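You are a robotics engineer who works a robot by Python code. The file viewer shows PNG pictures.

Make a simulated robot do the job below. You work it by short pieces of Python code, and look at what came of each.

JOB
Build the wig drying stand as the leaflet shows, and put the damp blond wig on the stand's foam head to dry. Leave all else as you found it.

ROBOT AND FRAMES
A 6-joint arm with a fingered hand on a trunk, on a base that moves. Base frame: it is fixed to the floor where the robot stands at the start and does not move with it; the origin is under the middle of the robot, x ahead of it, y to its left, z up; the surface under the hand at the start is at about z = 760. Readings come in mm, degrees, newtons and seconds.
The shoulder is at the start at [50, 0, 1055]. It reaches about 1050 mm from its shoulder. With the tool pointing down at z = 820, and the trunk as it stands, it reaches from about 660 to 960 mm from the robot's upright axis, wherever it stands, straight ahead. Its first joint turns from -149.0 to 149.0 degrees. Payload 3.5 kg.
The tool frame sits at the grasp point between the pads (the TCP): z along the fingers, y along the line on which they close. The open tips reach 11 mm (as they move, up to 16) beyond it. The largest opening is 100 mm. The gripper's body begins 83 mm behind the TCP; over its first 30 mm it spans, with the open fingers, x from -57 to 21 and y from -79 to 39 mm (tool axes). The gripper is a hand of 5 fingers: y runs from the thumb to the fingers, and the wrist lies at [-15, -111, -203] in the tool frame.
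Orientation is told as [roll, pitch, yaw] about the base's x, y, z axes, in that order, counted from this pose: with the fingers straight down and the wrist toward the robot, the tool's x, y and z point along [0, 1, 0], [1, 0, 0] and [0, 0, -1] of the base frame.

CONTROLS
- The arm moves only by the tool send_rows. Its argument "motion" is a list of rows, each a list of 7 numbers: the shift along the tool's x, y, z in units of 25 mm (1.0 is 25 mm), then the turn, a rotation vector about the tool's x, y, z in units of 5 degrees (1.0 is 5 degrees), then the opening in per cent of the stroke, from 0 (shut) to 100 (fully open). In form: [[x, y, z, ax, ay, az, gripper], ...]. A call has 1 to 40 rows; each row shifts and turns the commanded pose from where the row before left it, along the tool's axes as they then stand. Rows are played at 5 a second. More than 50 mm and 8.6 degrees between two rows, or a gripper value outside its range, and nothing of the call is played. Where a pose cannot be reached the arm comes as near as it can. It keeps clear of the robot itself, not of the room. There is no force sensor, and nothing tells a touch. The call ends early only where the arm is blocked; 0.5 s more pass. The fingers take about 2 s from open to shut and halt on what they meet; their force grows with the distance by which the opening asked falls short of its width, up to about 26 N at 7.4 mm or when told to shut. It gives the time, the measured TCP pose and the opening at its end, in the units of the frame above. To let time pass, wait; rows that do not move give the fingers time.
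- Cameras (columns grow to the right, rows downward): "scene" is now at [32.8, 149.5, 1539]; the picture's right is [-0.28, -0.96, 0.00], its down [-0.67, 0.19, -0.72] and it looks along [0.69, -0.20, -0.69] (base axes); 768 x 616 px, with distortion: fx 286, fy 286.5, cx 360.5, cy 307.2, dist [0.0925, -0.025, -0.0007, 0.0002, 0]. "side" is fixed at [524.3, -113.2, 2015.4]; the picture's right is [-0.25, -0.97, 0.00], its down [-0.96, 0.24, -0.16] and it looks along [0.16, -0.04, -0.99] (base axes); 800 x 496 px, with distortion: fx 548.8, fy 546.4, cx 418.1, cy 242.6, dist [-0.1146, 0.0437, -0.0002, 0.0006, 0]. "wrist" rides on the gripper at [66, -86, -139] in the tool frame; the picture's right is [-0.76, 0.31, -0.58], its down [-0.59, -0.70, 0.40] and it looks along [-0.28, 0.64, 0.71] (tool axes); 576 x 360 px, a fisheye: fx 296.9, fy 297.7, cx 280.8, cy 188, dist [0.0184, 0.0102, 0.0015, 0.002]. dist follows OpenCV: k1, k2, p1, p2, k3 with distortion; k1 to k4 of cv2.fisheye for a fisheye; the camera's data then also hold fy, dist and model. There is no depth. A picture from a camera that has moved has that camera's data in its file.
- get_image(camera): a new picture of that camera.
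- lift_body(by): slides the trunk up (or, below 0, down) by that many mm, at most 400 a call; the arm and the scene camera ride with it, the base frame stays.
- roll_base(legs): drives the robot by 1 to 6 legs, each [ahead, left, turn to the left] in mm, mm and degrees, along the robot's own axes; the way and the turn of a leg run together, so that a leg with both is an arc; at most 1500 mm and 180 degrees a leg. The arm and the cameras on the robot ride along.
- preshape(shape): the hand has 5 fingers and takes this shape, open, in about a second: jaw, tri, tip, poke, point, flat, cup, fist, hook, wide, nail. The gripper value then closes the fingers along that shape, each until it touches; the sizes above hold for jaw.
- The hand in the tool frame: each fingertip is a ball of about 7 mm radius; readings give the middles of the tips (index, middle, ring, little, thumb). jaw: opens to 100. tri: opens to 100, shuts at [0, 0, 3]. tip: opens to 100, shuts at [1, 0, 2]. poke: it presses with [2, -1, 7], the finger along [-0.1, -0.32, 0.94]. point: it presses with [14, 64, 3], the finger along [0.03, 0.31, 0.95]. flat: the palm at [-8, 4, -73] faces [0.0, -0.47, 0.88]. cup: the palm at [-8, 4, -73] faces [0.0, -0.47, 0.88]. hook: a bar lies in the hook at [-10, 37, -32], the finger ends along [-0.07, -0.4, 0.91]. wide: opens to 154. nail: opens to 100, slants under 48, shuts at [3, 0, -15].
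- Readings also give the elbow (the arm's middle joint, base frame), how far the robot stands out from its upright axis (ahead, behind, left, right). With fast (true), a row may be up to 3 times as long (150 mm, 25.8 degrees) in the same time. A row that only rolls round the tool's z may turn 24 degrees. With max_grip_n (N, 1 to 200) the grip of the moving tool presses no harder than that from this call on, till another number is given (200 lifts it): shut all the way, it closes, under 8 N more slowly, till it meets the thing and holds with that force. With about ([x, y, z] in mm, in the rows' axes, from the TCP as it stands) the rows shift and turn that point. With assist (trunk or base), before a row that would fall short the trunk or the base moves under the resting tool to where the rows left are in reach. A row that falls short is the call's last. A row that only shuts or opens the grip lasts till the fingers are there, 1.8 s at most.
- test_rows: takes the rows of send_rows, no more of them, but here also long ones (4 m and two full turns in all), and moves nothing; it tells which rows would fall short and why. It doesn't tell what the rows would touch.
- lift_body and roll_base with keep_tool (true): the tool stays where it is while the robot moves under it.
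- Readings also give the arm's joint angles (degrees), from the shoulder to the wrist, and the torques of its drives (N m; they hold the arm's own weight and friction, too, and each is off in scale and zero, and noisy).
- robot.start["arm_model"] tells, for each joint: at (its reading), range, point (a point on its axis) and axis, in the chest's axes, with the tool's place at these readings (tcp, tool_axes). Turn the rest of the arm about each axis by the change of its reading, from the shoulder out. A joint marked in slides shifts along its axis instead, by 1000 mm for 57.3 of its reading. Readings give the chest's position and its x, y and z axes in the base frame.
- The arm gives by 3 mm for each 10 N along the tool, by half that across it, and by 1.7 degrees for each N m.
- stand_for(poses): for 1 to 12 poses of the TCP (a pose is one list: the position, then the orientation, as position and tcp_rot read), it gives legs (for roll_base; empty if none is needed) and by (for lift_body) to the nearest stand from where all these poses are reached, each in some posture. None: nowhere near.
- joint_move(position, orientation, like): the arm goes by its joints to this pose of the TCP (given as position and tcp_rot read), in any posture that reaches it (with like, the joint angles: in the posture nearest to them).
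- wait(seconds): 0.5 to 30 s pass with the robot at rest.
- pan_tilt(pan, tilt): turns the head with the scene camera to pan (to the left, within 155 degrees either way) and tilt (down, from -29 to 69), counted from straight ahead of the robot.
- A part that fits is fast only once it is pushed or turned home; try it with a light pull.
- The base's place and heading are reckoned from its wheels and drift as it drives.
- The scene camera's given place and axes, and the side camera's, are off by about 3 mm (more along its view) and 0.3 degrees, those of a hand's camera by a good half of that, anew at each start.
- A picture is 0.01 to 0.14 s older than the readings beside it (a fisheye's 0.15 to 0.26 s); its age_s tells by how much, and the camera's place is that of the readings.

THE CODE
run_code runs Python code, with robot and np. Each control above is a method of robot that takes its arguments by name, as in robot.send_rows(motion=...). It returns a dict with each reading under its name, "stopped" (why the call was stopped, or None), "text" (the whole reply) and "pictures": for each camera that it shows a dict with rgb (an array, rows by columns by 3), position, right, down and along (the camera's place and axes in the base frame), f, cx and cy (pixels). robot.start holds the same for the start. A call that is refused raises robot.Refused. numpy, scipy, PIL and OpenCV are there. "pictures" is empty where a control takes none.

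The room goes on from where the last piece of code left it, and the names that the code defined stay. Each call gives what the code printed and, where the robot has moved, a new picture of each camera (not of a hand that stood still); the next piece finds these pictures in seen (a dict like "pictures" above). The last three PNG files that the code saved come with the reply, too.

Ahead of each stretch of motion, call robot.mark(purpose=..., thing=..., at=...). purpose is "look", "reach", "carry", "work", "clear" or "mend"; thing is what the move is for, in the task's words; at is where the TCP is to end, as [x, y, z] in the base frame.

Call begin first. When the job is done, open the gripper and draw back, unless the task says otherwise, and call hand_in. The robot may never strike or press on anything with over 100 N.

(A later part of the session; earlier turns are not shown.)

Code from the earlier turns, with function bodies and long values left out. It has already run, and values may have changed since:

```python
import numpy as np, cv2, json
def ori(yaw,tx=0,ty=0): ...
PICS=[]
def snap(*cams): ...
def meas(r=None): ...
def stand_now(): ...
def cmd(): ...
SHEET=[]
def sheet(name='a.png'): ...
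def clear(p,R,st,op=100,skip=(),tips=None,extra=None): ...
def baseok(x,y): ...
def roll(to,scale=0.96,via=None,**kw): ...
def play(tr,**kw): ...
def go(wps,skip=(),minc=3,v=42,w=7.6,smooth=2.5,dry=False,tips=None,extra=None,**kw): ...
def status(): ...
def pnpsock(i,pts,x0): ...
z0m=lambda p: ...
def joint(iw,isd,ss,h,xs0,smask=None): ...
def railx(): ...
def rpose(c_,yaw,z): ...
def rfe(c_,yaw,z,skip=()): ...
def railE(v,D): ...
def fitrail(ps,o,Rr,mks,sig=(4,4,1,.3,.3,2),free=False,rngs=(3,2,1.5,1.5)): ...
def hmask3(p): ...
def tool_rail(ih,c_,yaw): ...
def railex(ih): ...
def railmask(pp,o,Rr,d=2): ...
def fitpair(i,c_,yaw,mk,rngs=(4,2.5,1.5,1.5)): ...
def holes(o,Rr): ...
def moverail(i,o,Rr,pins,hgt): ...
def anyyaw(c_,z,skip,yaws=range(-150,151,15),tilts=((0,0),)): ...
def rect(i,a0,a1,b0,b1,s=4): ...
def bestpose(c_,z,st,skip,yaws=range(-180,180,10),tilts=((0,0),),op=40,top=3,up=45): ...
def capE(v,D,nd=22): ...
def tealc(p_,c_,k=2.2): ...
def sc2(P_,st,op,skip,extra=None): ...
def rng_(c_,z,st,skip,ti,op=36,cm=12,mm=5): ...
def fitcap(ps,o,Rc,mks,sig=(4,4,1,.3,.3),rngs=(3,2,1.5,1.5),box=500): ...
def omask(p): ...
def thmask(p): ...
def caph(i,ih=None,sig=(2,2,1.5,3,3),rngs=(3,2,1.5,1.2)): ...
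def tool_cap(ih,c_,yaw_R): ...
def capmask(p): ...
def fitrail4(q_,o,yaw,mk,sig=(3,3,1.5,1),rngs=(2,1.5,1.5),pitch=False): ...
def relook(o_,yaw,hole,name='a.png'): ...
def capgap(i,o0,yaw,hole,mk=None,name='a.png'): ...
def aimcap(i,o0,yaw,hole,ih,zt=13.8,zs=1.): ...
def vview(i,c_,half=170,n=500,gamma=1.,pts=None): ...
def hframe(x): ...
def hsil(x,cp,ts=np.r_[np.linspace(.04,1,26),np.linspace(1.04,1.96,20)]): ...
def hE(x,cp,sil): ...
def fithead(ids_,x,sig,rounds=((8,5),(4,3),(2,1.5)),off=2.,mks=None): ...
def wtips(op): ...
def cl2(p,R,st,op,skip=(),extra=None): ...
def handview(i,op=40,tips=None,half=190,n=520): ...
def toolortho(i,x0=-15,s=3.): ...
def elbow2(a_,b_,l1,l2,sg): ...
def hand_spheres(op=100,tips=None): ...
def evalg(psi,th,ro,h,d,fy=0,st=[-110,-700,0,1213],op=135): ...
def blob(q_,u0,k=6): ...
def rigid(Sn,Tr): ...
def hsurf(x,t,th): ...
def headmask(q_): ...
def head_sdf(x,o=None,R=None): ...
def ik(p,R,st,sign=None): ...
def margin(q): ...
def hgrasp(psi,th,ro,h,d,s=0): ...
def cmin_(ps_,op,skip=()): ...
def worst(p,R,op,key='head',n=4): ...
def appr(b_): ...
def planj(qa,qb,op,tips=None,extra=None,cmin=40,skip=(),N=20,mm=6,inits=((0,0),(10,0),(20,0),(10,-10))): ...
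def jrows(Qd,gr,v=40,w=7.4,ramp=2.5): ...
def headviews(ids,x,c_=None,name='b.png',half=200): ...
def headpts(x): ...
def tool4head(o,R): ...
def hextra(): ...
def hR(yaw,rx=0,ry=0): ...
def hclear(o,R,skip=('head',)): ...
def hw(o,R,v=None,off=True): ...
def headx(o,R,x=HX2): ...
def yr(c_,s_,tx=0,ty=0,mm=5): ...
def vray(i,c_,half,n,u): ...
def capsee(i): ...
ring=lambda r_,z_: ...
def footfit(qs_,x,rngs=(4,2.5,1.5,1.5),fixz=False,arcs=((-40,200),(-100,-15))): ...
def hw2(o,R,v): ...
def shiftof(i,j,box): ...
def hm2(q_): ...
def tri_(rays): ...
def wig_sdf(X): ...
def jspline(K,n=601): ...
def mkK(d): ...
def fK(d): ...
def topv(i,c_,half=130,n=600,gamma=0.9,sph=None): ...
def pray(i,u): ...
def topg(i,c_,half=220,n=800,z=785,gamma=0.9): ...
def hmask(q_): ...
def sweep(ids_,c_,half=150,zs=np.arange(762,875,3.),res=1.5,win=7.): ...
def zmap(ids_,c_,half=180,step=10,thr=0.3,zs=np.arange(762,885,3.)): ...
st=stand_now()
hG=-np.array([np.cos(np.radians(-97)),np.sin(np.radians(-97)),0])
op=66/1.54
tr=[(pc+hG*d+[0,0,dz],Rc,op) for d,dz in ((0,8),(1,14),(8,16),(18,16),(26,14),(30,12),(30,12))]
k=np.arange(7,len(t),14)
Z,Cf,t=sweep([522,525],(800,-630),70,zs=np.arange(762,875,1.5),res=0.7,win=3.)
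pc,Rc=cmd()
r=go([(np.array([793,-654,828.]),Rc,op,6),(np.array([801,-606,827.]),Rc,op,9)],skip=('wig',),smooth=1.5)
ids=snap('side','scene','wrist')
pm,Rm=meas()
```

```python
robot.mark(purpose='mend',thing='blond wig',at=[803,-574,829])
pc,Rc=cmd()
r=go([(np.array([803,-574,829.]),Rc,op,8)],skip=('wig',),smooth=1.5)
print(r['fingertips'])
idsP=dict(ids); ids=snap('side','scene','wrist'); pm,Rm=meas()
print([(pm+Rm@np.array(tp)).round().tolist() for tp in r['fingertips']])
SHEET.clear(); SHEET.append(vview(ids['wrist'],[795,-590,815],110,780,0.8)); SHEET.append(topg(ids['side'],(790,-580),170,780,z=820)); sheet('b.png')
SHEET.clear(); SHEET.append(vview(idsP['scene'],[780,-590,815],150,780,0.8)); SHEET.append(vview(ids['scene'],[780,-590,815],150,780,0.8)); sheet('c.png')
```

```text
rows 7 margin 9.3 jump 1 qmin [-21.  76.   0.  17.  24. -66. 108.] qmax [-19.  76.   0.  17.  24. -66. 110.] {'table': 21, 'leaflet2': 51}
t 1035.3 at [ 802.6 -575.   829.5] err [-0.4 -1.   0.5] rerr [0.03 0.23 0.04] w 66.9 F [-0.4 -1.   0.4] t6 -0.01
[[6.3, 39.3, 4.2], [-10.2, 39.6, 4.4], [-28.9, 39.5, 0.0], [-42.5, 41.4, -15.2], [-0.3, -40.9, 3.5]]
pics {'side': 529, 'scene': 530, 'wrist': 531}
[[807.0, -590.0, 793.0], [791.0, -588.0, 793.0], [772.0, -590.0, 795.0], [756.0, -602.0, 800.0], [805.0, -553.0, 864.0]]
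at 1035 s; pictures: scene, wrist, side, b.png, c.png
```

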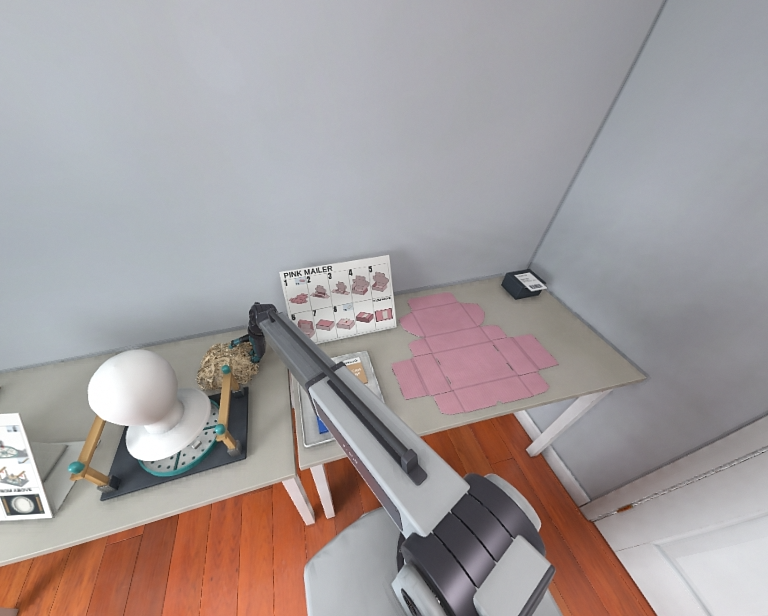

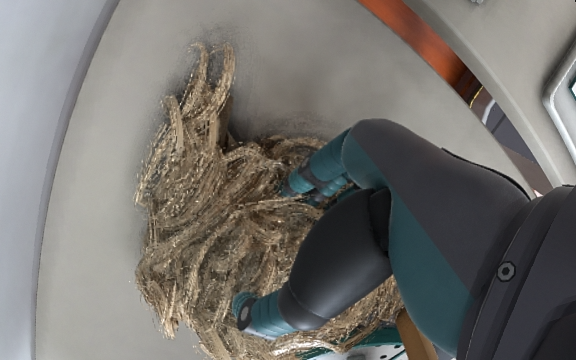

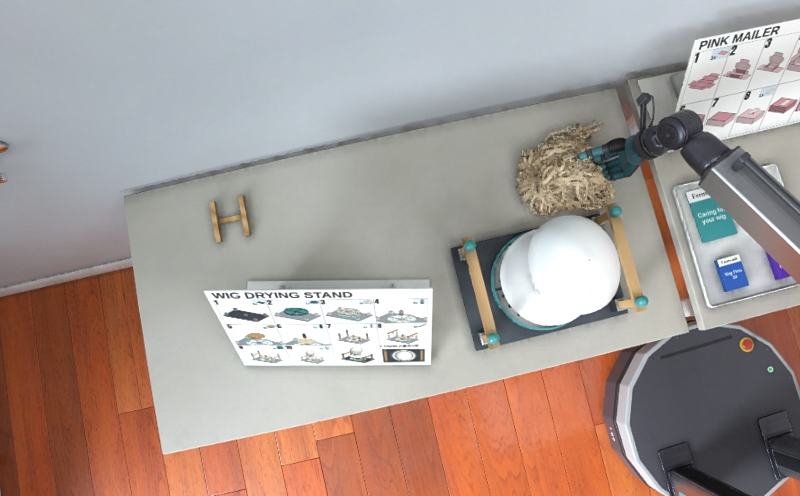

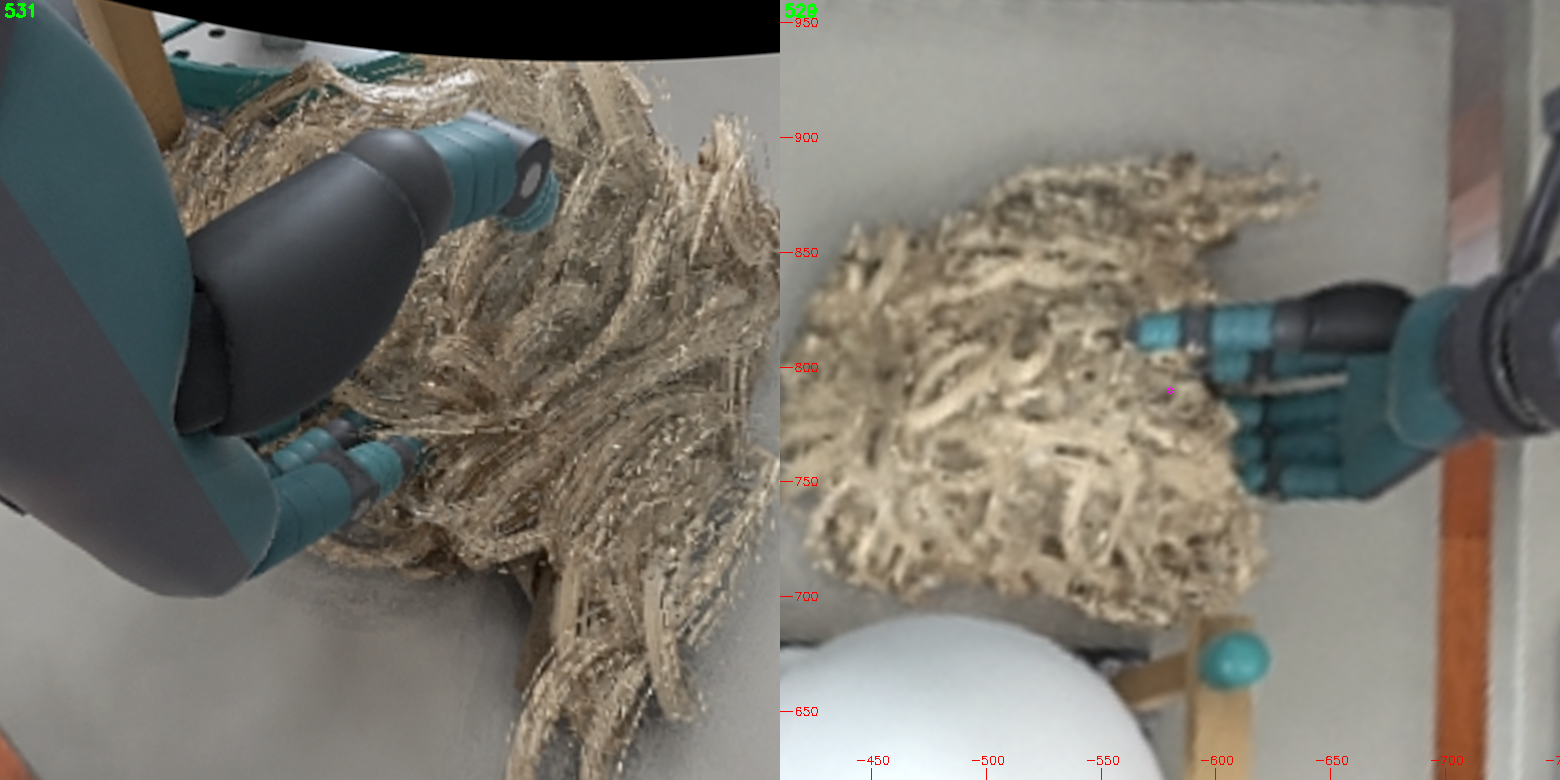

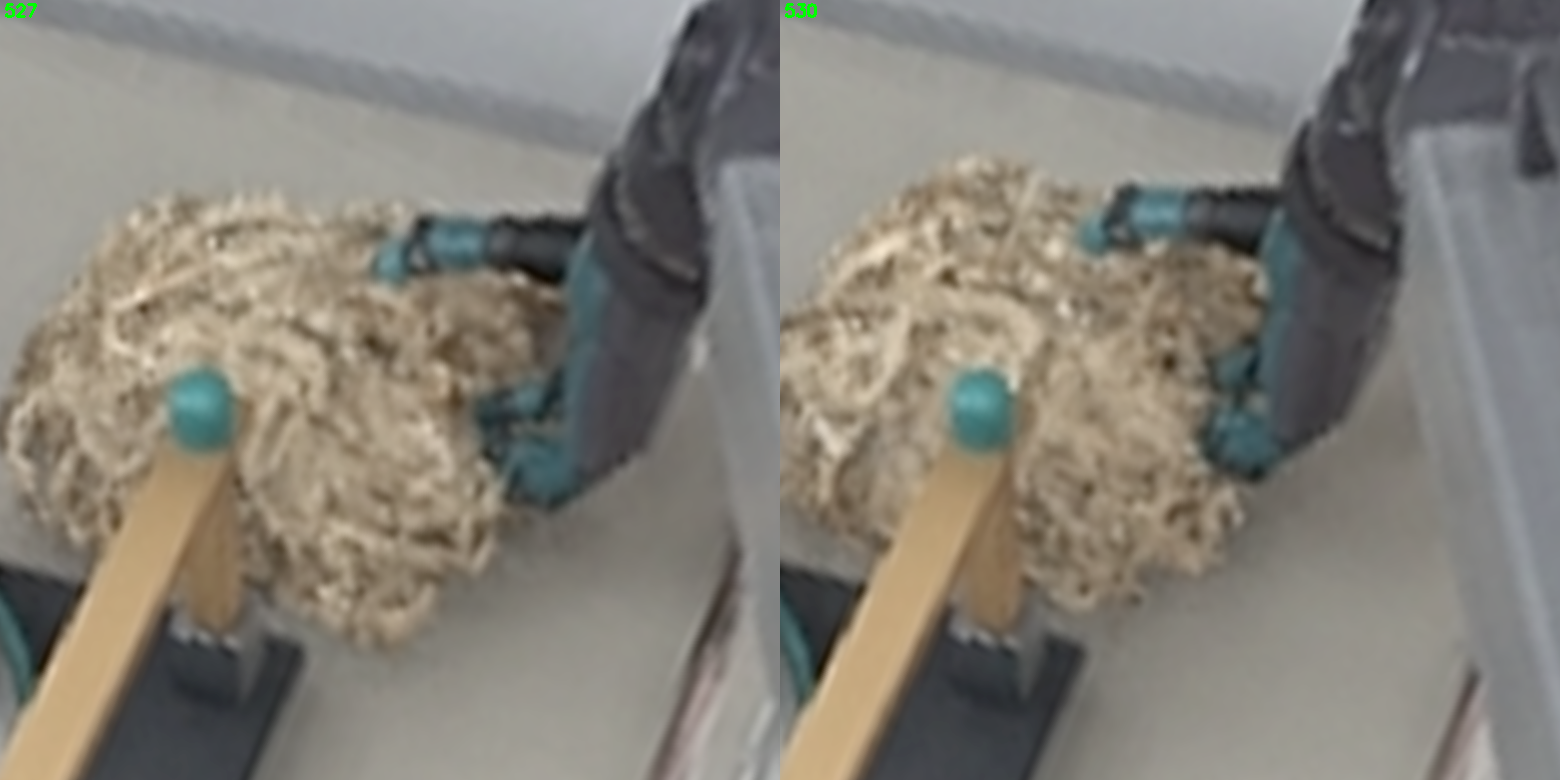

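```python
pc,Rc=cmd(); ft=pc+Rc@np.array([0,39.5,4]); print(ft)
for tx in (50,42,36):
  for ty in (0,10):
    R=ori(-97,tx,ty); f2=ft+[0,4,-9]; p=f2-R@np.array([0,48,3]); print(tx,ty,p.round(),'thumb',(p+R@np.array([0,-49,3])).round(),'pip z',(p+R@np.array([-11,62,-22]))[2].round()-10,'little',(p+R@np.array([-43,48,-17]))[2].round(),round(margin(ik(p,R,st)[0])),{k:round(v) for k,v in clear(p,R,st,82,('wig',)).items() if v<45})
```

```text
[ 801.17 -588.9   792.25]
50 0 [ 805. -557.  822.] thumb [ 809. -523.  858.] pip z 779.0 little 796.0 1 {'table': 14}
50 10 [ 804. -556.  822.] thumb [ 809. -523.  858.] pip z 777.0 little 791.0 9 {'table': 13}
42 0 [ 805. -551.  818.] thumb [ 810. -513.  848.] pip z 782.0 little 798.0 -5 {'table': 14}
42 10 [ 805. -551.  818.] thumb [ 810. -513.  848.] pip z 781.0 little 792.0 3 {'table': 12, 'railR': 43}
36 0 [ 806. -548.  814.] thumb [ 811. -507.  840.] pip z 785.0 little 799.0 -10 {'table': 14}
36 10 [ 805. -548.  814.] thumb [ 811. -507.  840.] pip z 783.0 little 793.0 -2 {'table': 12, 'railR': 44}
at 1035 s; pictures: none, as the robot has not moved
```

```python
for yaw in (-105,-112,-120):
 for tx in (48,42):
  for ty in (5,12):
    R=ori(yaw,tx,ty); f2=ft+[-6,2,-8]; p=f2-R@np.array([0,48,3]); print(yaw,tx,ty,p.round(),'thumb',(p+R@np.array([0,-49,3])).round(),'pip z',(p+R@np.array([-11,62,-22]))[2].round()-10,'little',(p+R@np.array([-43,48,-17])).round(),round(margin(ik(p,R,st)[0])),{k:round(v) for k,v in clear(p,R,st,82,('wig',)).items() if v<45})
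```

```text
-105 48 5 [ 803. -558.  822.] thumb [ 812. -524.  856.] pip z 780.0 little [ 749. -587.  795.] 7 {'table': 14}
-105 48 12 [ 802. -558.  822.] thumb [ 812. -524.  856.] pip z 779.0 little [ 748. -583.  791.] 11 {'table': 13, 'railR': 31, 'capBR': 43}
-105 42 5 [ 804. -554.  819.] thumb [ 814. -517.  849.] pip z 783.0 little [ 749. -586.  796.] 1 {'table': 14}
-105 42 12 [ 803. -554.  819.] thumb [ 814. -517.  849.] pip z 781.0 little [ 749. -582.  792.] 6 {'table': 13, 'railR': 33, 'capBR': 43}
-112 48 5 [ 806. -559.  822.] thumb [ 819. -527.  856.] pip z 780.0 little [ 749. -581.  795.] 7 {'table': 14, 'railR': 43}
-112 48 12 [ 806. -559.  822.] thumb [ 819. -527.  856.] pip z 779.0 little [ 749. -577.  791.] 11 {'table': 13, 'postBR': 43, 'railR': 30, 'capBR': 41}
-112 42 5 [ 808. -556.  819.] thumb [ 822. -520.  849.] pip z 783.0 little [ 750. -580.  796.] 0 {'table': 14}
-112 42 12 [ 807. -555.  819.] thumb [ 822. -520.  849.] pip z 781.0 little [ 750. -576.  792.] 4 {'table': 13, 'railR': 35, 'capBR': 43}
-120 48 5 [ 810. -561.  822.] thumb [ 828. -531.  856.] pip z 780.0 little [ 751. -575.  795.] 7 {'table': 14, 'railR': 41}
-120 48 12 [ 810. -561.  822.] thumb [ 828. -531.  856.] pip z 779.0 little [ 751. -571.  791.] 10 {'table': 13, 'postBR': 43, 'railR': 31, 'capBR': 38}
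-120 42 5 [ 812. -558.  819.] thumb [ 831. -524.  849.] pip z 783.0 little [ 751. -574.  796.] 0 {'table': 14}
-120 42 12 [ 811. -557.  819.] thumb [ 831. -524.  849.] pip z 781.0 little [ 752. -570.  792.] 2 {'table': 13, 'railR': 38, 'capBR': 44}
at 1035 s; pictures: none, as the robot has not moved
```

```python
RG2=ori(-98,28,4); pG2=np.array([786,-543,810.])
for sx,sy in ((15,-975),(45,-960),(55,-945),(50,-925),(40,-900)):
    s_=[sx,sy,st[2],st[3]]
    out=[round(margin(ik(pG2,RG2,s_)[0])),round(margin(ik(pG2+[0,-20,250],ori(-90,28,4),s_)[0]))]
    for p,R in (((440,-408,1250),ori(0,0)),((440,-408,1250),ori(0,30)),((560,-408,1200),ori(0,15)),((650,-408,1130),ori(0,0)),((650,-408,1130),ori(0,30)),((567,-408,1370),ori(0,0)),((567,-408,1370),ori(60,0))):
        out.append(round(margin(ik(np.array(p,float),R,s_)[0])))
    print((sx,sy),round(baseok(sx,sy)),out,{k:round(v) for k,v in clear(pG2,RG2,s_,104,('wig',)).items() if v<50})
print('thumb',(pG2+RG2@np.array([0,-60,2])).round(),'mid',(pG2+RG2@np.array([-11,59,3])).round(),'ring',(pG2+RG2@np.array([-28,59,0])).round())
```

```text
(15, -975) 100 [-9, 0, 22, 7, 23, 25, -3, 15, 19] {'table': 10, 'sockets': 49, 'postBR': 46, 'railR': 37, 'capBR': 47}
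(45, -960) 66 [2, 11, 20, 6, 22, 35, 7, 19, 18] {'table': 10, 'sockets': 49, 'postBR': 46, 'railR': 37, 'capBR': 47}
(55, -945) 50 [7, 17, 20, 6, 21, 38, 13, 18, 17] {'table': 10, 'sockets': 49, 'postBR': 46, 'railR': 37, 'capBR': 47}
(50, -925) 46 [9, 18, 20, 5, 21, 38, 16, 18, 17] {'table': 10, 'sockets': 49, 'postBR': 46, 'railR': 37, 'capBR': 47}
(40, -900) 47 [11, 18, 20, 5, 21, 38, 19, 17, 16] {'table': 10, 'sockets': 49, 'postBR': 46, 'railR': 37, 'capBR': 47}
thumb [ 794. -490.  836.] mid [ 768. -591.  779.] ring [ 751. -590.  781.]
at 1035 s; pictures: none, as the robot has not moved
```

```python
import inspect
st=stand_now(); print(st); print(status())
ids=snap('side','scene','wrist'); print(ids)
```

```text
[np.float64(14.560230703795945), np.float64(-975.5361333688434), np.float64(0.5019359843903808), np.float64(1212.0)]
t 1035.3 at [ 802.6 -575.   829.5] err [-0.4 -1.   0.5] rerr [0.03 0.23 0.04] w 66.9 F [-0.4 -1.   0.4] t6 -0.01
None
pics {'side': 532, 'scene': 533, 'wrist': 534}
{'side': 532, 'scene': 533, 'wrist': 534}
at 1035 s; pictures: none, as the robot has not moved
```

```python
from PIL import Image
Image.fromarray(PICS[532]['rgb']).resize((1600,992),Image.BICUBIC).save('a.png')
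SHEET.clear()
SHEET.append(topg(532,(780,-520),200,780,z=820))
SHEET.append(vview(533,(780,-520,820),200,780))
sheet('b.png')
Image.fromarray(PICS[534]['rgb']).resize((1152,720),Image.BICUBIC).save('c.png')
```

```text
at 1035 s; pictures: a.png, b.png, c.png
```

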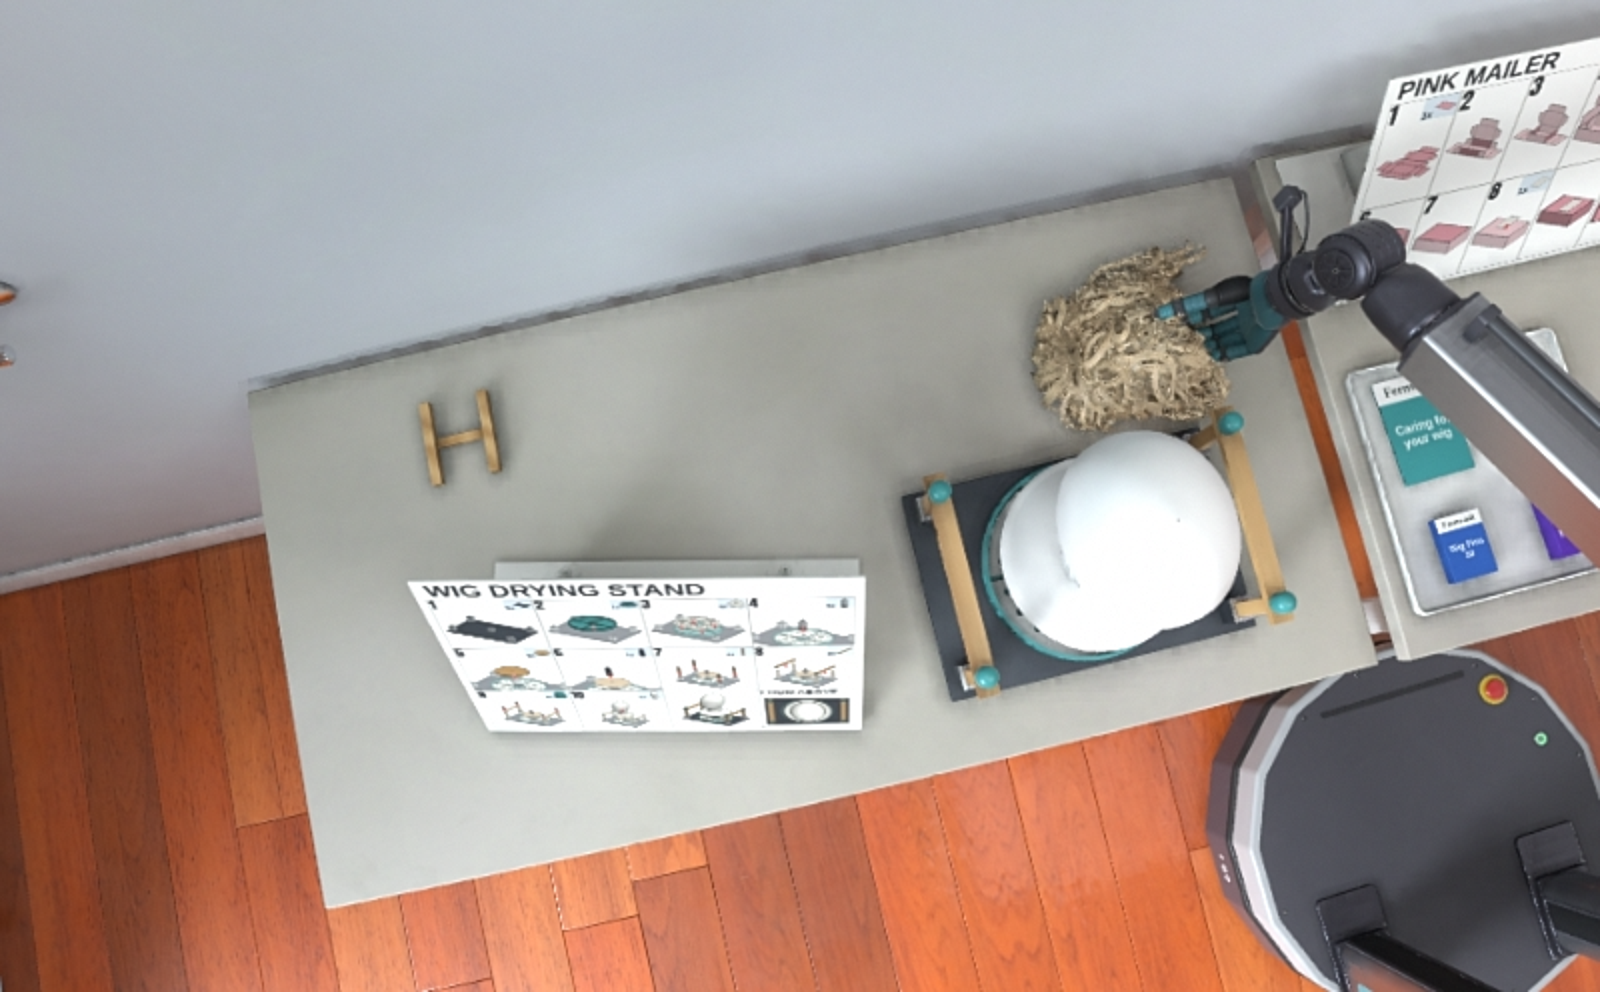

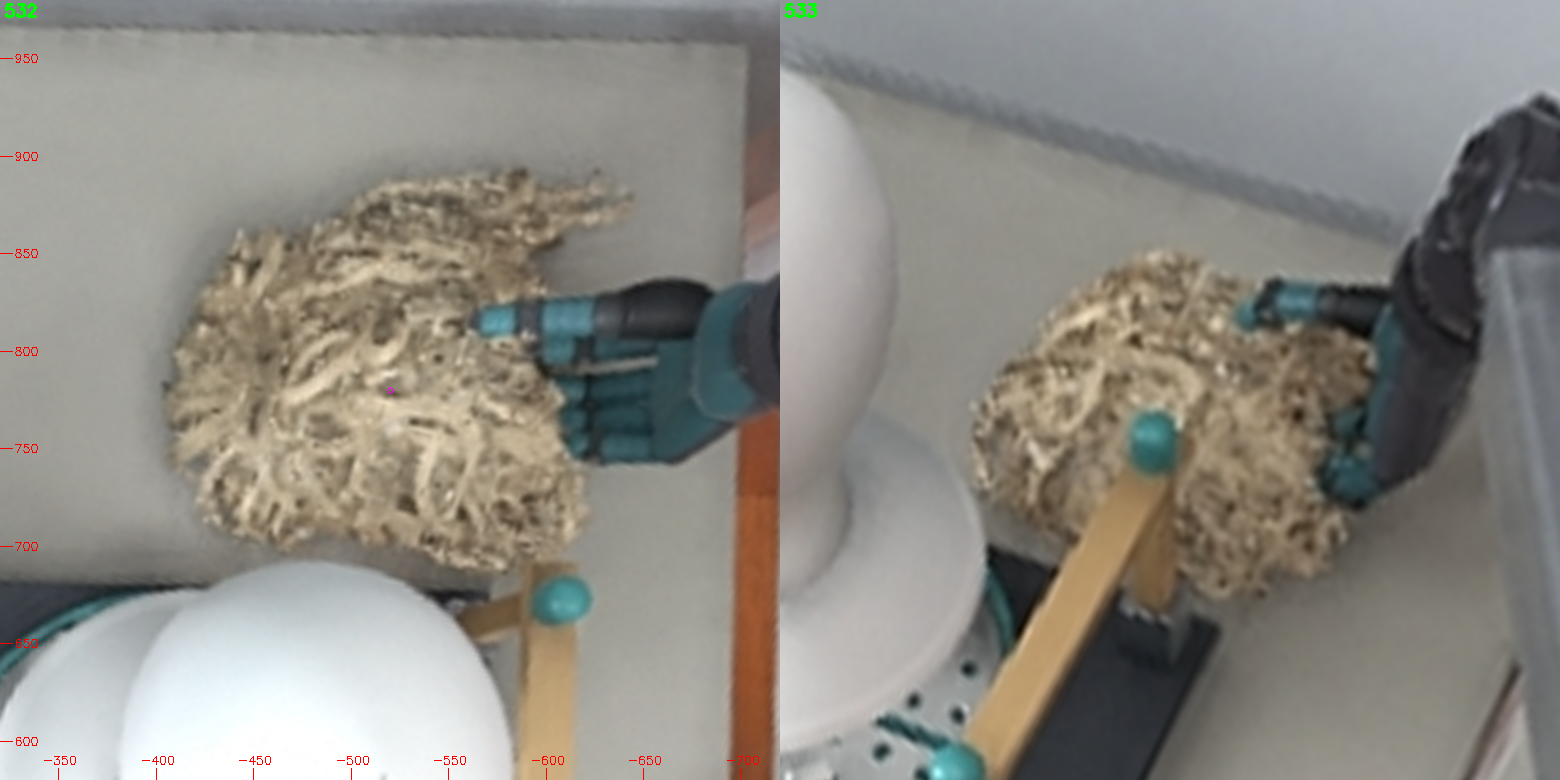

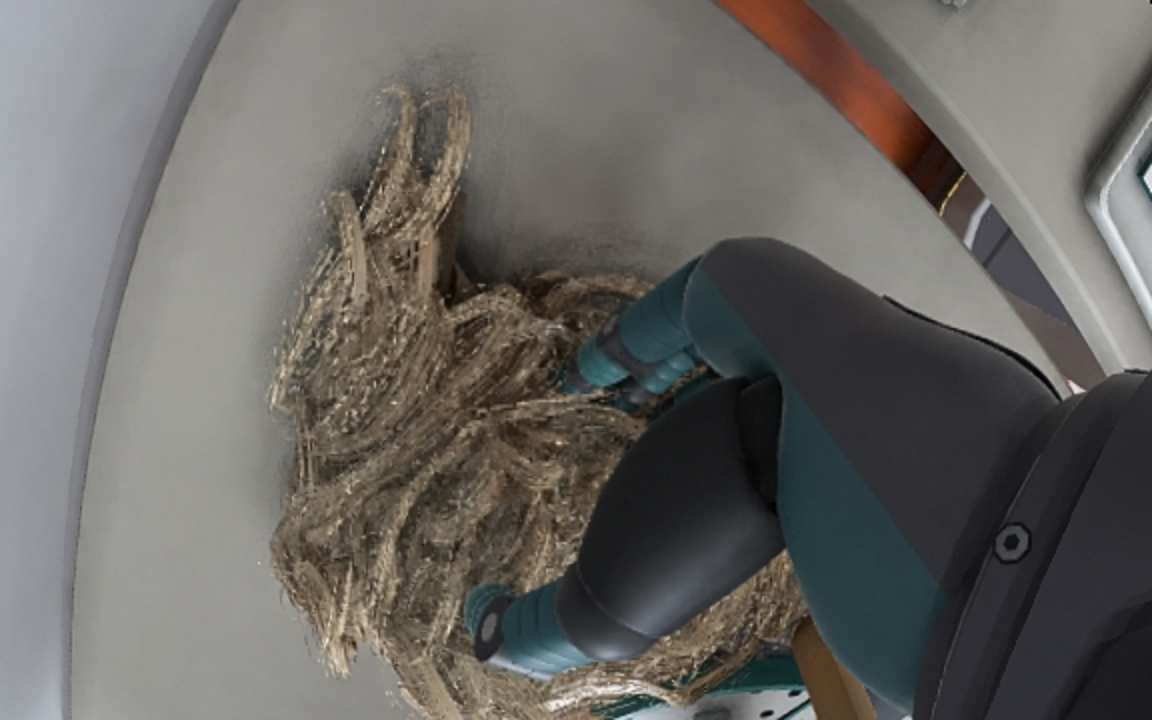

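```python
SHEET.clear()
for i in (453,468,475,482,488,498,501,504,511,514,517,523):
    SHEET.append(topg(i,(800,-540),200,400,z=820))
sheet('a.png')
for i,c_ in ((476,(846,-545,950)),(483,(841,-539,950)),(489,(841,-539,850)),(499,(839,-539,960)),(502,(813,-525,880)),(512,(818,-563,1030)),(515,(820,-560,870)),(518,(800,-560,820))):
    SHEET.append(vview(i,c_,190,400))
sheet('b.png')
for i in (470,477,484,500,513,516,519,522,525):
    im=cv2.resize(PICS[i]['rgb'],(533,333)); im=np.vstack([im,np.zeros((200,533,3),np.uint8)]); cv2.putText(im,str(i),(4,16),0,0.55,(0,255,0),2); SHEET.append(im)
sheet('c.png')
```

```text
at 1035 s; pictures: a.png, b.png, c.png
```

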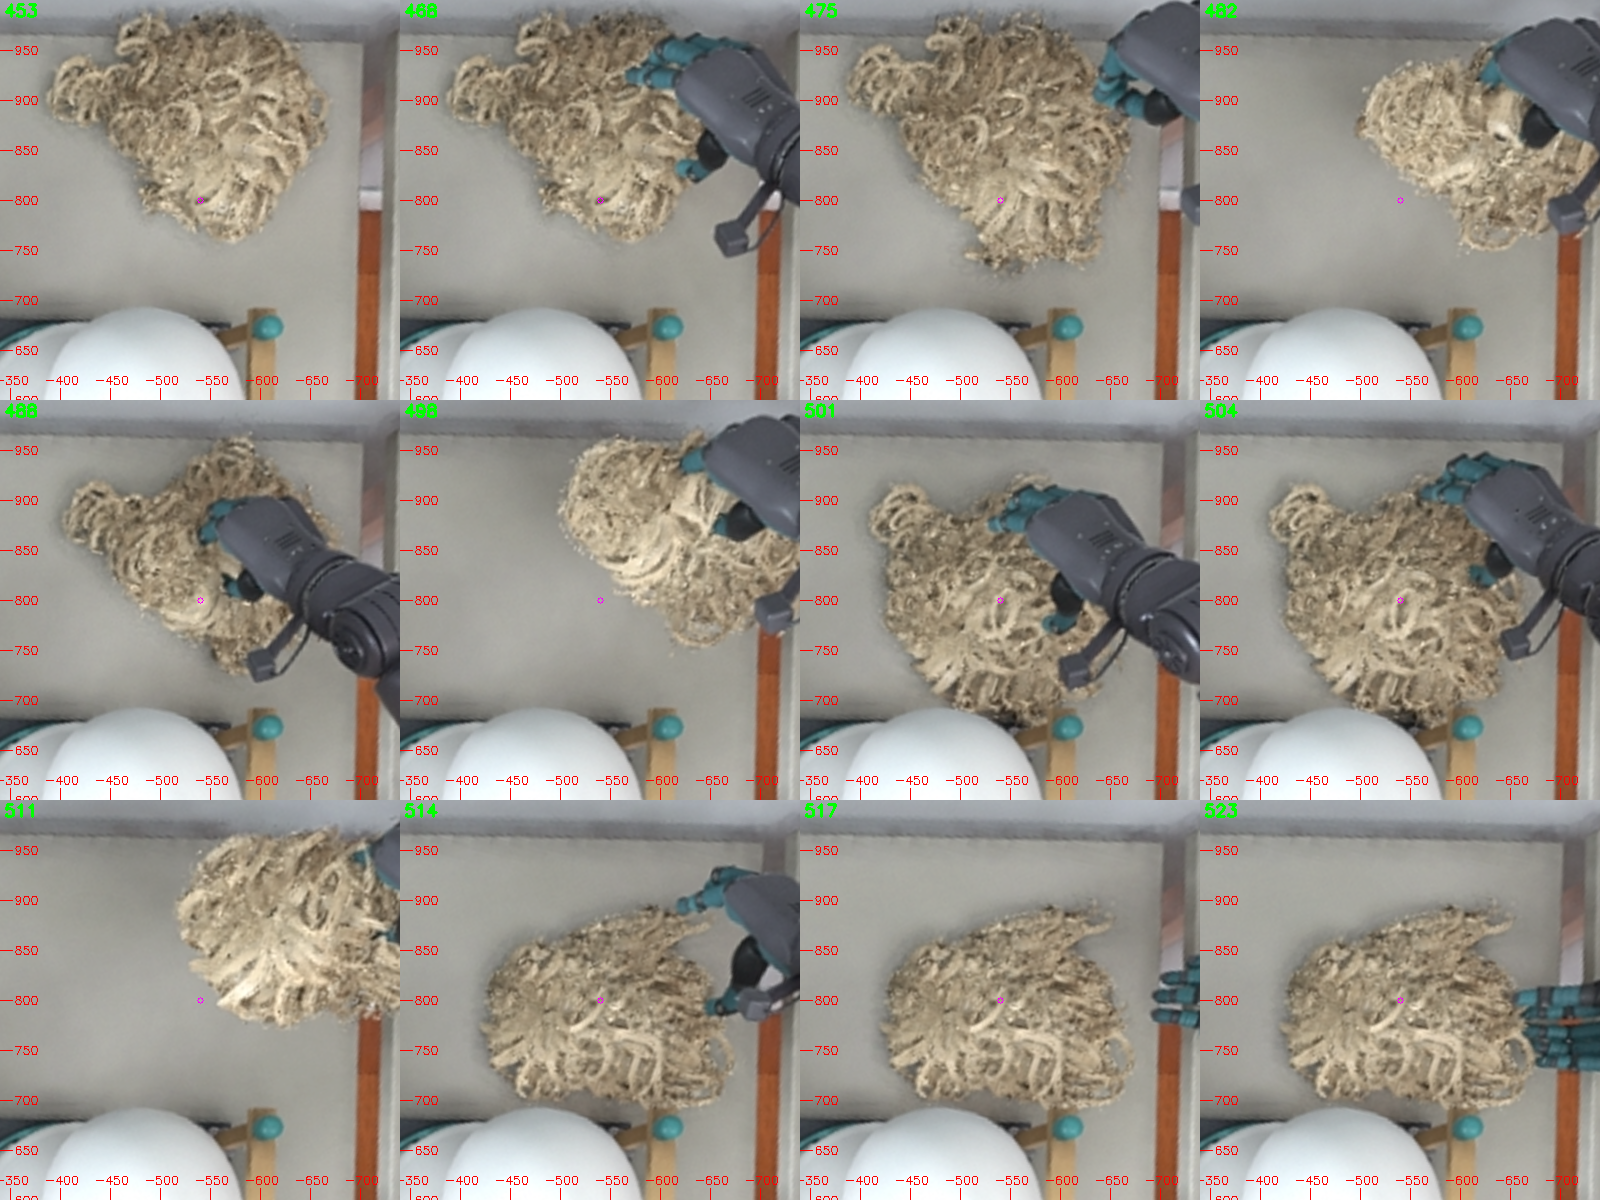

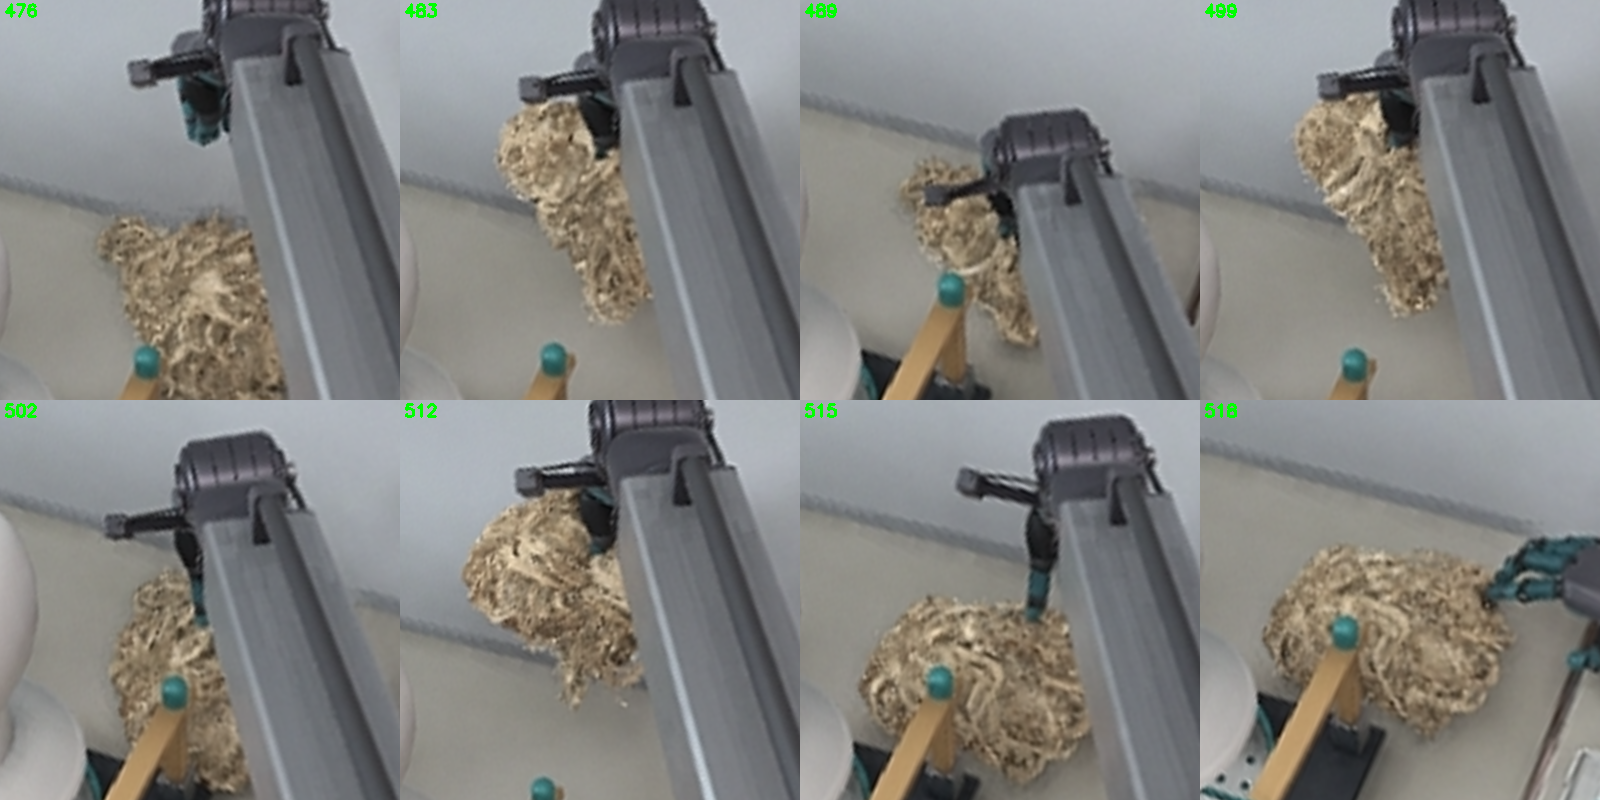

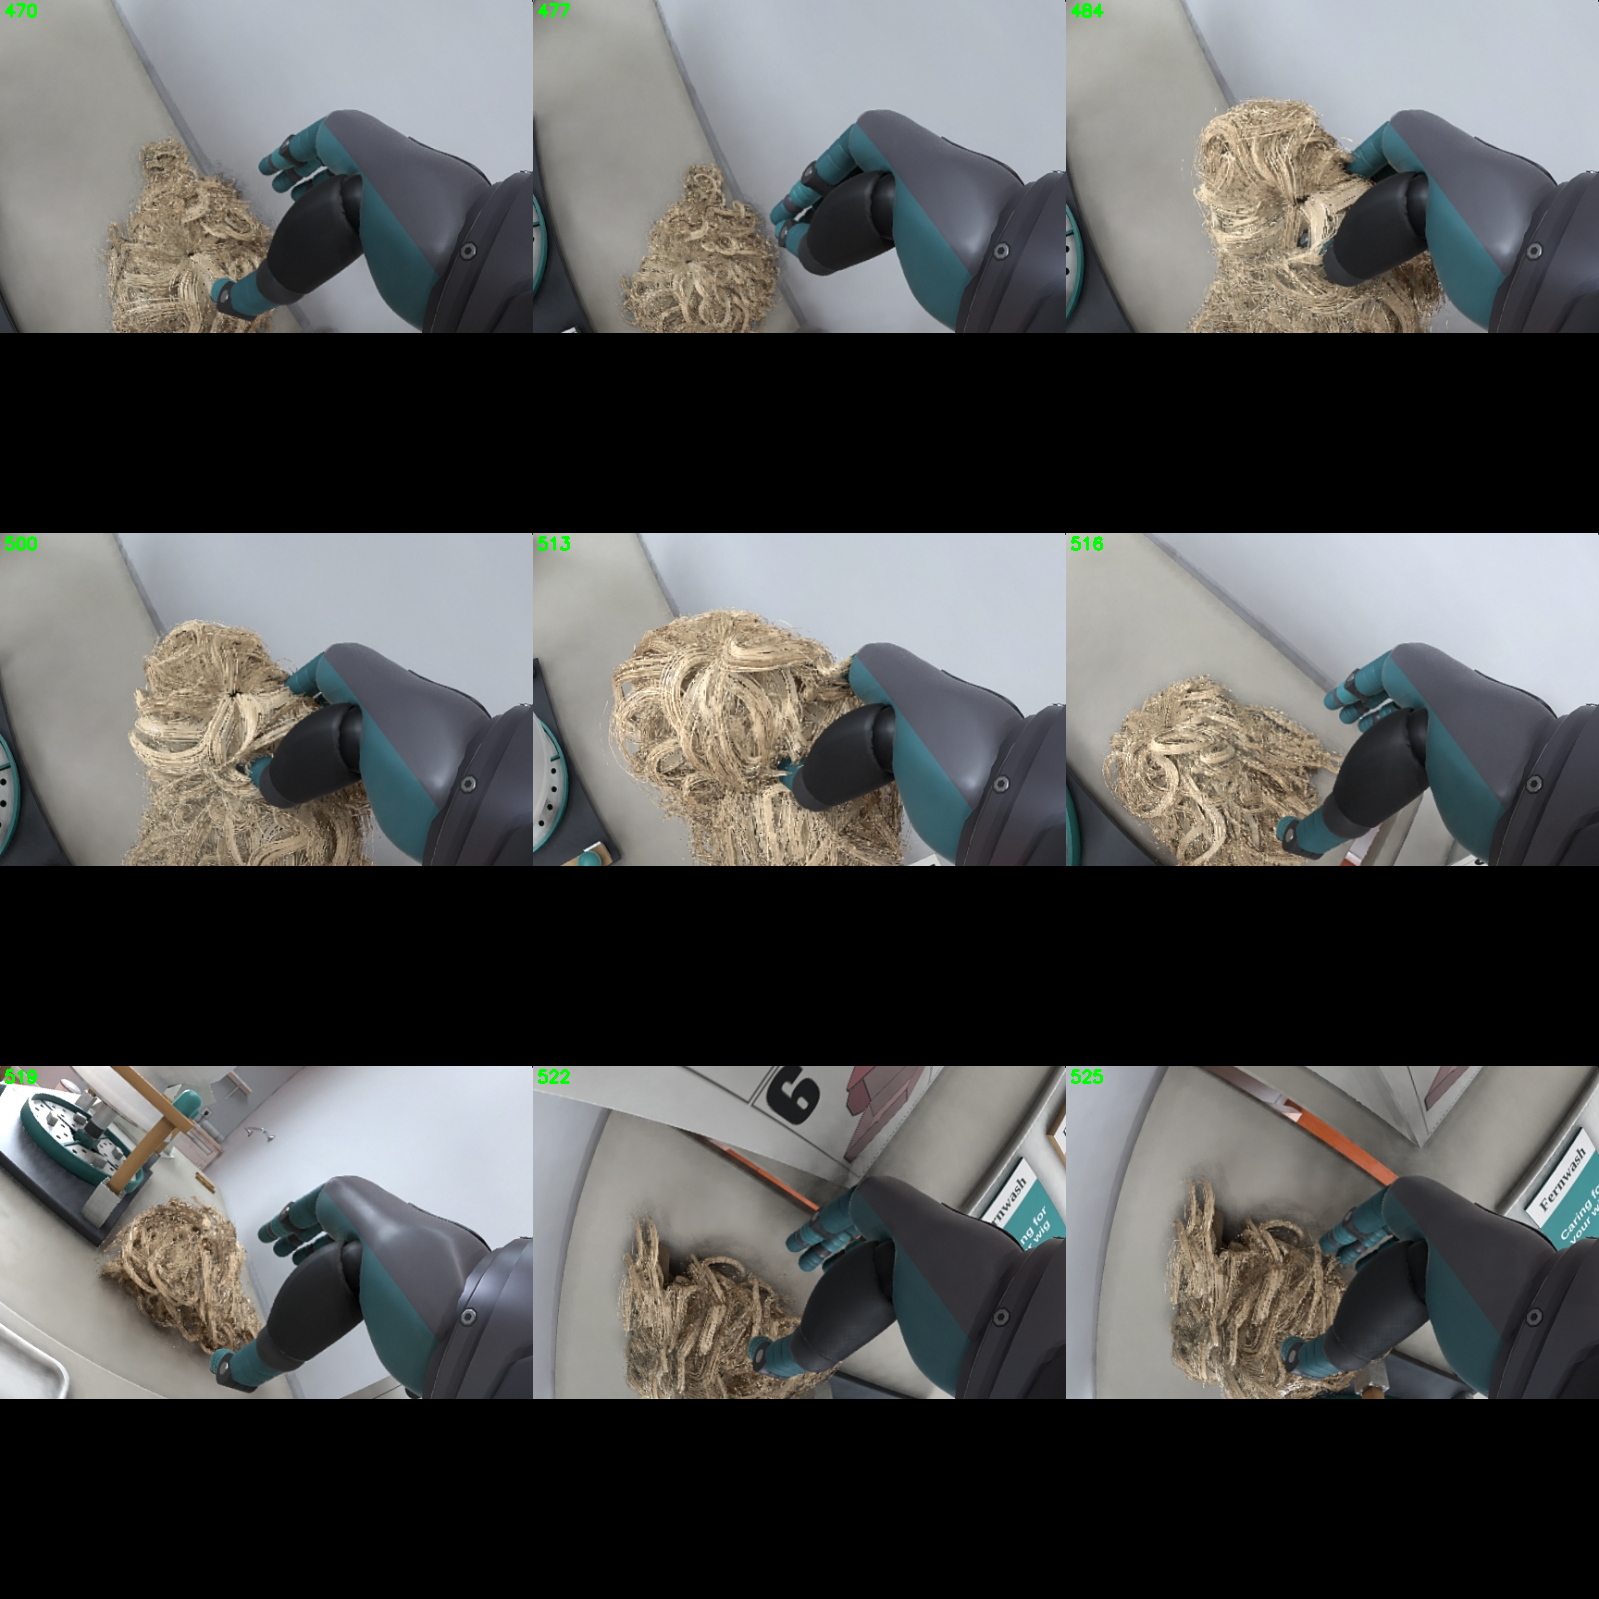

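```python
Hc=np.array([567.5,-407.5,1063.])
def hoodposes(yaw,txs=(10,20,30,45)):
    d=np.array([np.cos(np.radians(yaw)),np.sin(np.radians(yaw)),0])
    return [(Hc+d*s+np.array([0,0,z-1063]),ori(yaw,t,0)) for (s,z),t in zip(((-130,1260),(-40,1225),(40,1185),(90,1135)),txs)]
for S_ in ((15,-976),(45,-915),(50,-880),(50,-850),(50,-800),(40,-750)):
    s_=[S_[0],S_[1],0.5,1212]
    print(S_, 'baseok',np.round(baseok(s_),0) if True else '')
    for p_,R_ in (((786,-543,810),ori(-98,28,4)),((786,-543,810),ori(-90,28,0)),((786,-543,810),ori(-80,30,0)),((790,-545,810),ori(-70,30,0))):
        q_=ik(np.array(p_),R_,s_)[0]; print('   G',np.round(margin(q_),1),np.round(q_,0),{k:round(v) for k,v in clear(np.array(p_),R_,s_,104,('wig',),wtips(104)).items() if v<45})
    for yaw in (-30,0):
        print('   hood',yaw,[ (round(margin(ik(p_,R_,s_)[0]),1)) for p_,R_ in hoodposes(yaw)], np.round(ik(*hoodposes(yaw)[0],s_)[0],0), np.round(ik(*hoodposes(yaw)[3],s_)[0],0))
```

```text
Traceback (most recent call last):
  File "code556", line 7, in <module>
    print(S_, 'baseok',np.round(baseok(s_),0) if True else '')
                                ~~~~~~^^^^
TypeError: baseok() missing 1 required positional argument: 'y'
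at 1035 s; pictures: none, as the robot has not moved
```

```python
for S_ in ((15,-976),(45,-915),(50,-880),(50,-850),(50,-800),(40,-750)):
    s_=[S_[0],S_[1],0.5,1212]
    print(S_, 'baseok',np.round(baseok(*S_),0))
    for p_,R_ in (((786,-543,810),ori(-98,28,4)),((786,-543,810),ori(-90,28,0)),((786,-543,810),ori(-80,30,0)),((790,-545,810),ori(-70,30,0))):
        q_=ik(np.array(p_),R_,s_)[0]; print('   G',np.round(margin(q_),1),np.round(q_,0),{k:round(v) for k,v in clear(np.array(p_),R_,s_,104,('wig',),wtips(104)).items() if v<45})
    for yaw in (-30,0):
        print('   hood',yaw,[ (round(margin(ik(p_,R_,s_)[0]),1)) for p_,R_ in hoodposes(yaw)], np.round(ik(*hoodposes(yaw)[0],s_)[0],0), np.round(ik(*hoodposes(yaw)[3],s_)[0],0))
```

```text
(15, -976) baseok 100.0
   G -9.0 [-32.  78.   0.  21.  -9. -82. 134.] {'table': 11, 'railR': 39}
   G -11.7 [-31.  78.   0.  21.  -8. -83. 123.] {'table': 12}
   G -10.3 [-30.  78.   0.  21.  -7. -81. 112.] {'table': 10}
   G -11.1 [-30.  78.   0.  21.  -7. -80. 102.] {'table': 10}
   hood -30 [np.float64(5.2), np.float64(9.2), np.float64(10.0), np.float64(2.8)] [ -64.  110.    0.   17.  -29. -110.   84.] [ -37.  100.    0.   19.    8. -103.   69.]
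   hood 0 [np.float64(16.3), np.float64(16.7), np.float64(2.2), np.float64(-20.0)] [-61. 113.   0.  12. -24. -99.  55.] [ -40.  100.    0.   22.    5. -106.   41.]
(45, -915) baseok 47.0
   G 9.7 [-29.  77.   0.  17.  -9. -81. 132.] {'table': 11, 'railR': 39}
   G 6.7 [-28.  78.   0.  18.  -8. -82. 120.] {'table': 12}
   G 8.0 [-28.  77.   0.  18.  -7. -80. 110.] {'table': 10}
   G 7.1 [-27.  78.   0.  18.  -7. -79.  99.] {'table': 10}
   hood -30 [np.float64(3.6), np.float64(7.9), np.float64(10.6), np.float64(10.4)] [ -64.  112.    0.   13.  -29. -111.   83.] [ -34.  101.    0.   15.    7. -105.   66.]
   hood 0 [np.float64(14.2), np.float64(15.2), np.float64(14.2), np.float64(0.3)] [ -61.  115.    0.    8.  -24. -101.   54.] [ -38.  100.    0.   19.    5. -107.   39.]
(50, -880) baseok 31.0
   G 16.6 [-27.  77.   0.  16.  -9. -80. 130.] {'table': 11, 'railR': 39}
   G 13.5 [-26.  77.   0.  17.  -8. -81. 118.] {'table': 12}
   G 14.7 [-26.  77.   0.  16.  -7. -79. 107.] {'table': 10}
   G 13.7 [-25.  77.   0.  17.  -7. -78.  97.] {'table': 10}
   hood -30 [np.float64(3.1), np.float64(7.5), np.float64(10.2), np.float64(9.8)] [ -63.  113.    0.   12.  -29. -112.   82.] [ -32.  102.    0.   14.    7. -105.   64.]
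   hood 0 [np.float64(13.4), np.float64(14.7), np.float64(13.7), np.float64(8.0)] [ -60.  117.    0.    6.  -24. -102.   52.] [ -36.  101.    0.   18.    5. -107.   37.]
(50, -850) baseok 23.0
   G 20.9 [-25.  77.   0.  15.  -9. -79. 128.] {'table': 11, 'railR': 39}
   G 17.7 [-24.  77.   0.  16.  -8. -81. 116.] {'table': 12}
   G 18.8 [-23.  77.   0.  16.  -7. -79. 105.] {'table': 10}
   G 17.7 [-23.  77.   0.  16.  -7. -78.  95.] {'table': 10}
   hood -30 [np.float64(2.9), np.float64(7.3), np.float64(10.0), np.float64(9.3)] [ -61.  114.    0.   10.  -29. -112.   80.] [ -30.  102.    0.   13.    7. -106.   62.]
   hood 0 [np.float64(13.0), np.float64(14.3), np.float64(13.4), np.float64(7.6)] [ -58.  118.    0.    5.  -23. -102.   50.] [ -34.  101.    0.   17.    5. -107.   36.]
(50, -800) baseok 15.0
   G 27.4 [-21.  76.   0.  14. -10. -78. 124.] {'table': 11, 'railR': 39}
   G 24.1 [-21.  77.   0.  15.  -9. -80. 113.] {'table': 12}
   G 24.9 [-20.  77.   0.  15.  -7. -78. 102.] {'table': 10}
   G 23.7 [-19.  77.   0.  15.  -7. -77.  91.] {'table': 10}
   hood -30 [np.float64(2.5), np.float64(7.0), np.float64(9.6), np.float64(8.4)] [ -59.  116.    0.    8.  -29. -112.   77.] [ -26.  102.    0.   12.    7. -107.   59.]
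   hood 0 [np.float64(12.1), np.float64(13.7), np.float64(12.9), np.float64(6.9)] [ -55.  120.    0.    3.  -23. -103.   47.] [ -31.  101.    0.   15.    4. -108.   32.]
(40, -750) baseok 24.0
   G 29.9 [-17.  76.   0.  14. -10. -78. 120.] {'table': 11, 'railR': 39}
   G 26.3 [-17.  77.   0.  14.  -9. -79. 109.] {'table': 12}
   G 26.9 [-16.  76.   0.  14.  -7. -77.  98.] {'table': 10}
   G 25.6 [-15.  77.   0.  15.  -7. -76.  87.] {'table': 10}
   hood -30 [np.float64(2.8), np.float64(7.2), np.float64(9.5), np.float64(7.7)] [ -55.  117.    0.    6.  -29. -112.   73.] [ -22.  102.    0.   11.    7. -107.   54.]
   hood 0 [np.float64(7.7), np.float64(13.6), np.float64(12.6), np.float64(6.4)] [ -50.  122.    0.    1.  -21. -103.   42.] [ -27.  102.    0.   14.    4. -109.   28.]
at 1035 s; pictures: none, as the robot has not moved
```

```python
robot.mark(purpose='reach',thing='wig',at=[786,-543,812])
r=roll((45,-912),scale=0.985,keep_tool=True)
print(r['text'][:600])
st=stand_now(); ids=snap('side','scene','wrist')
```

```text
stand 19 [  45.9 -912.5    0.7 1212.7] None
t 1037.4 at [ 802.9 -572.7  828.6] err [0. 0. 0.] rerr [0. 0. 0.] w 66.8 F [-0.5 -0.9  0.2] t6 0.05
time_s: 1037.4
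position: [815.5, -570.0, 828.6]
tcp_rot: [-0.5, 62.0, -95.0]
gripper_width: 66.8
shape: wide
fingertips: [[6.3, 39.3, 4.2], [-10.2, 39.6, 4.4], [-28.9, 39.5, 0.0], [-42.5, 41.4, -15.2], [-0.3, -40.9, 3.5]]
joint angles: [-16.9, 74.9, 0.0, 14.6, 25.0, -66.4, 106.0]
joint torques: [-1.4, 20.63, 2.42, -7.15, 0.55, 0.19, -0.08]
elbow: [700.5, -729.0, 1047.0]
trunk travel left (down, up): [-709.0, 1.0]
robot x, y, heading: [76.2, -941.2, 3.1]
stands out: [833.0, 338.0, 365.0, 310.0]
chest position: [73.4, -941.2, 1212.7]
chest axes: [[0.9986, 0.053, 0.0005], [-0.053, 0.9986, -0.0009
pics {'side': 535, 'scene': 536, 'wrist': 537}
at 1037 s; pictures: scene, wrist, side
```

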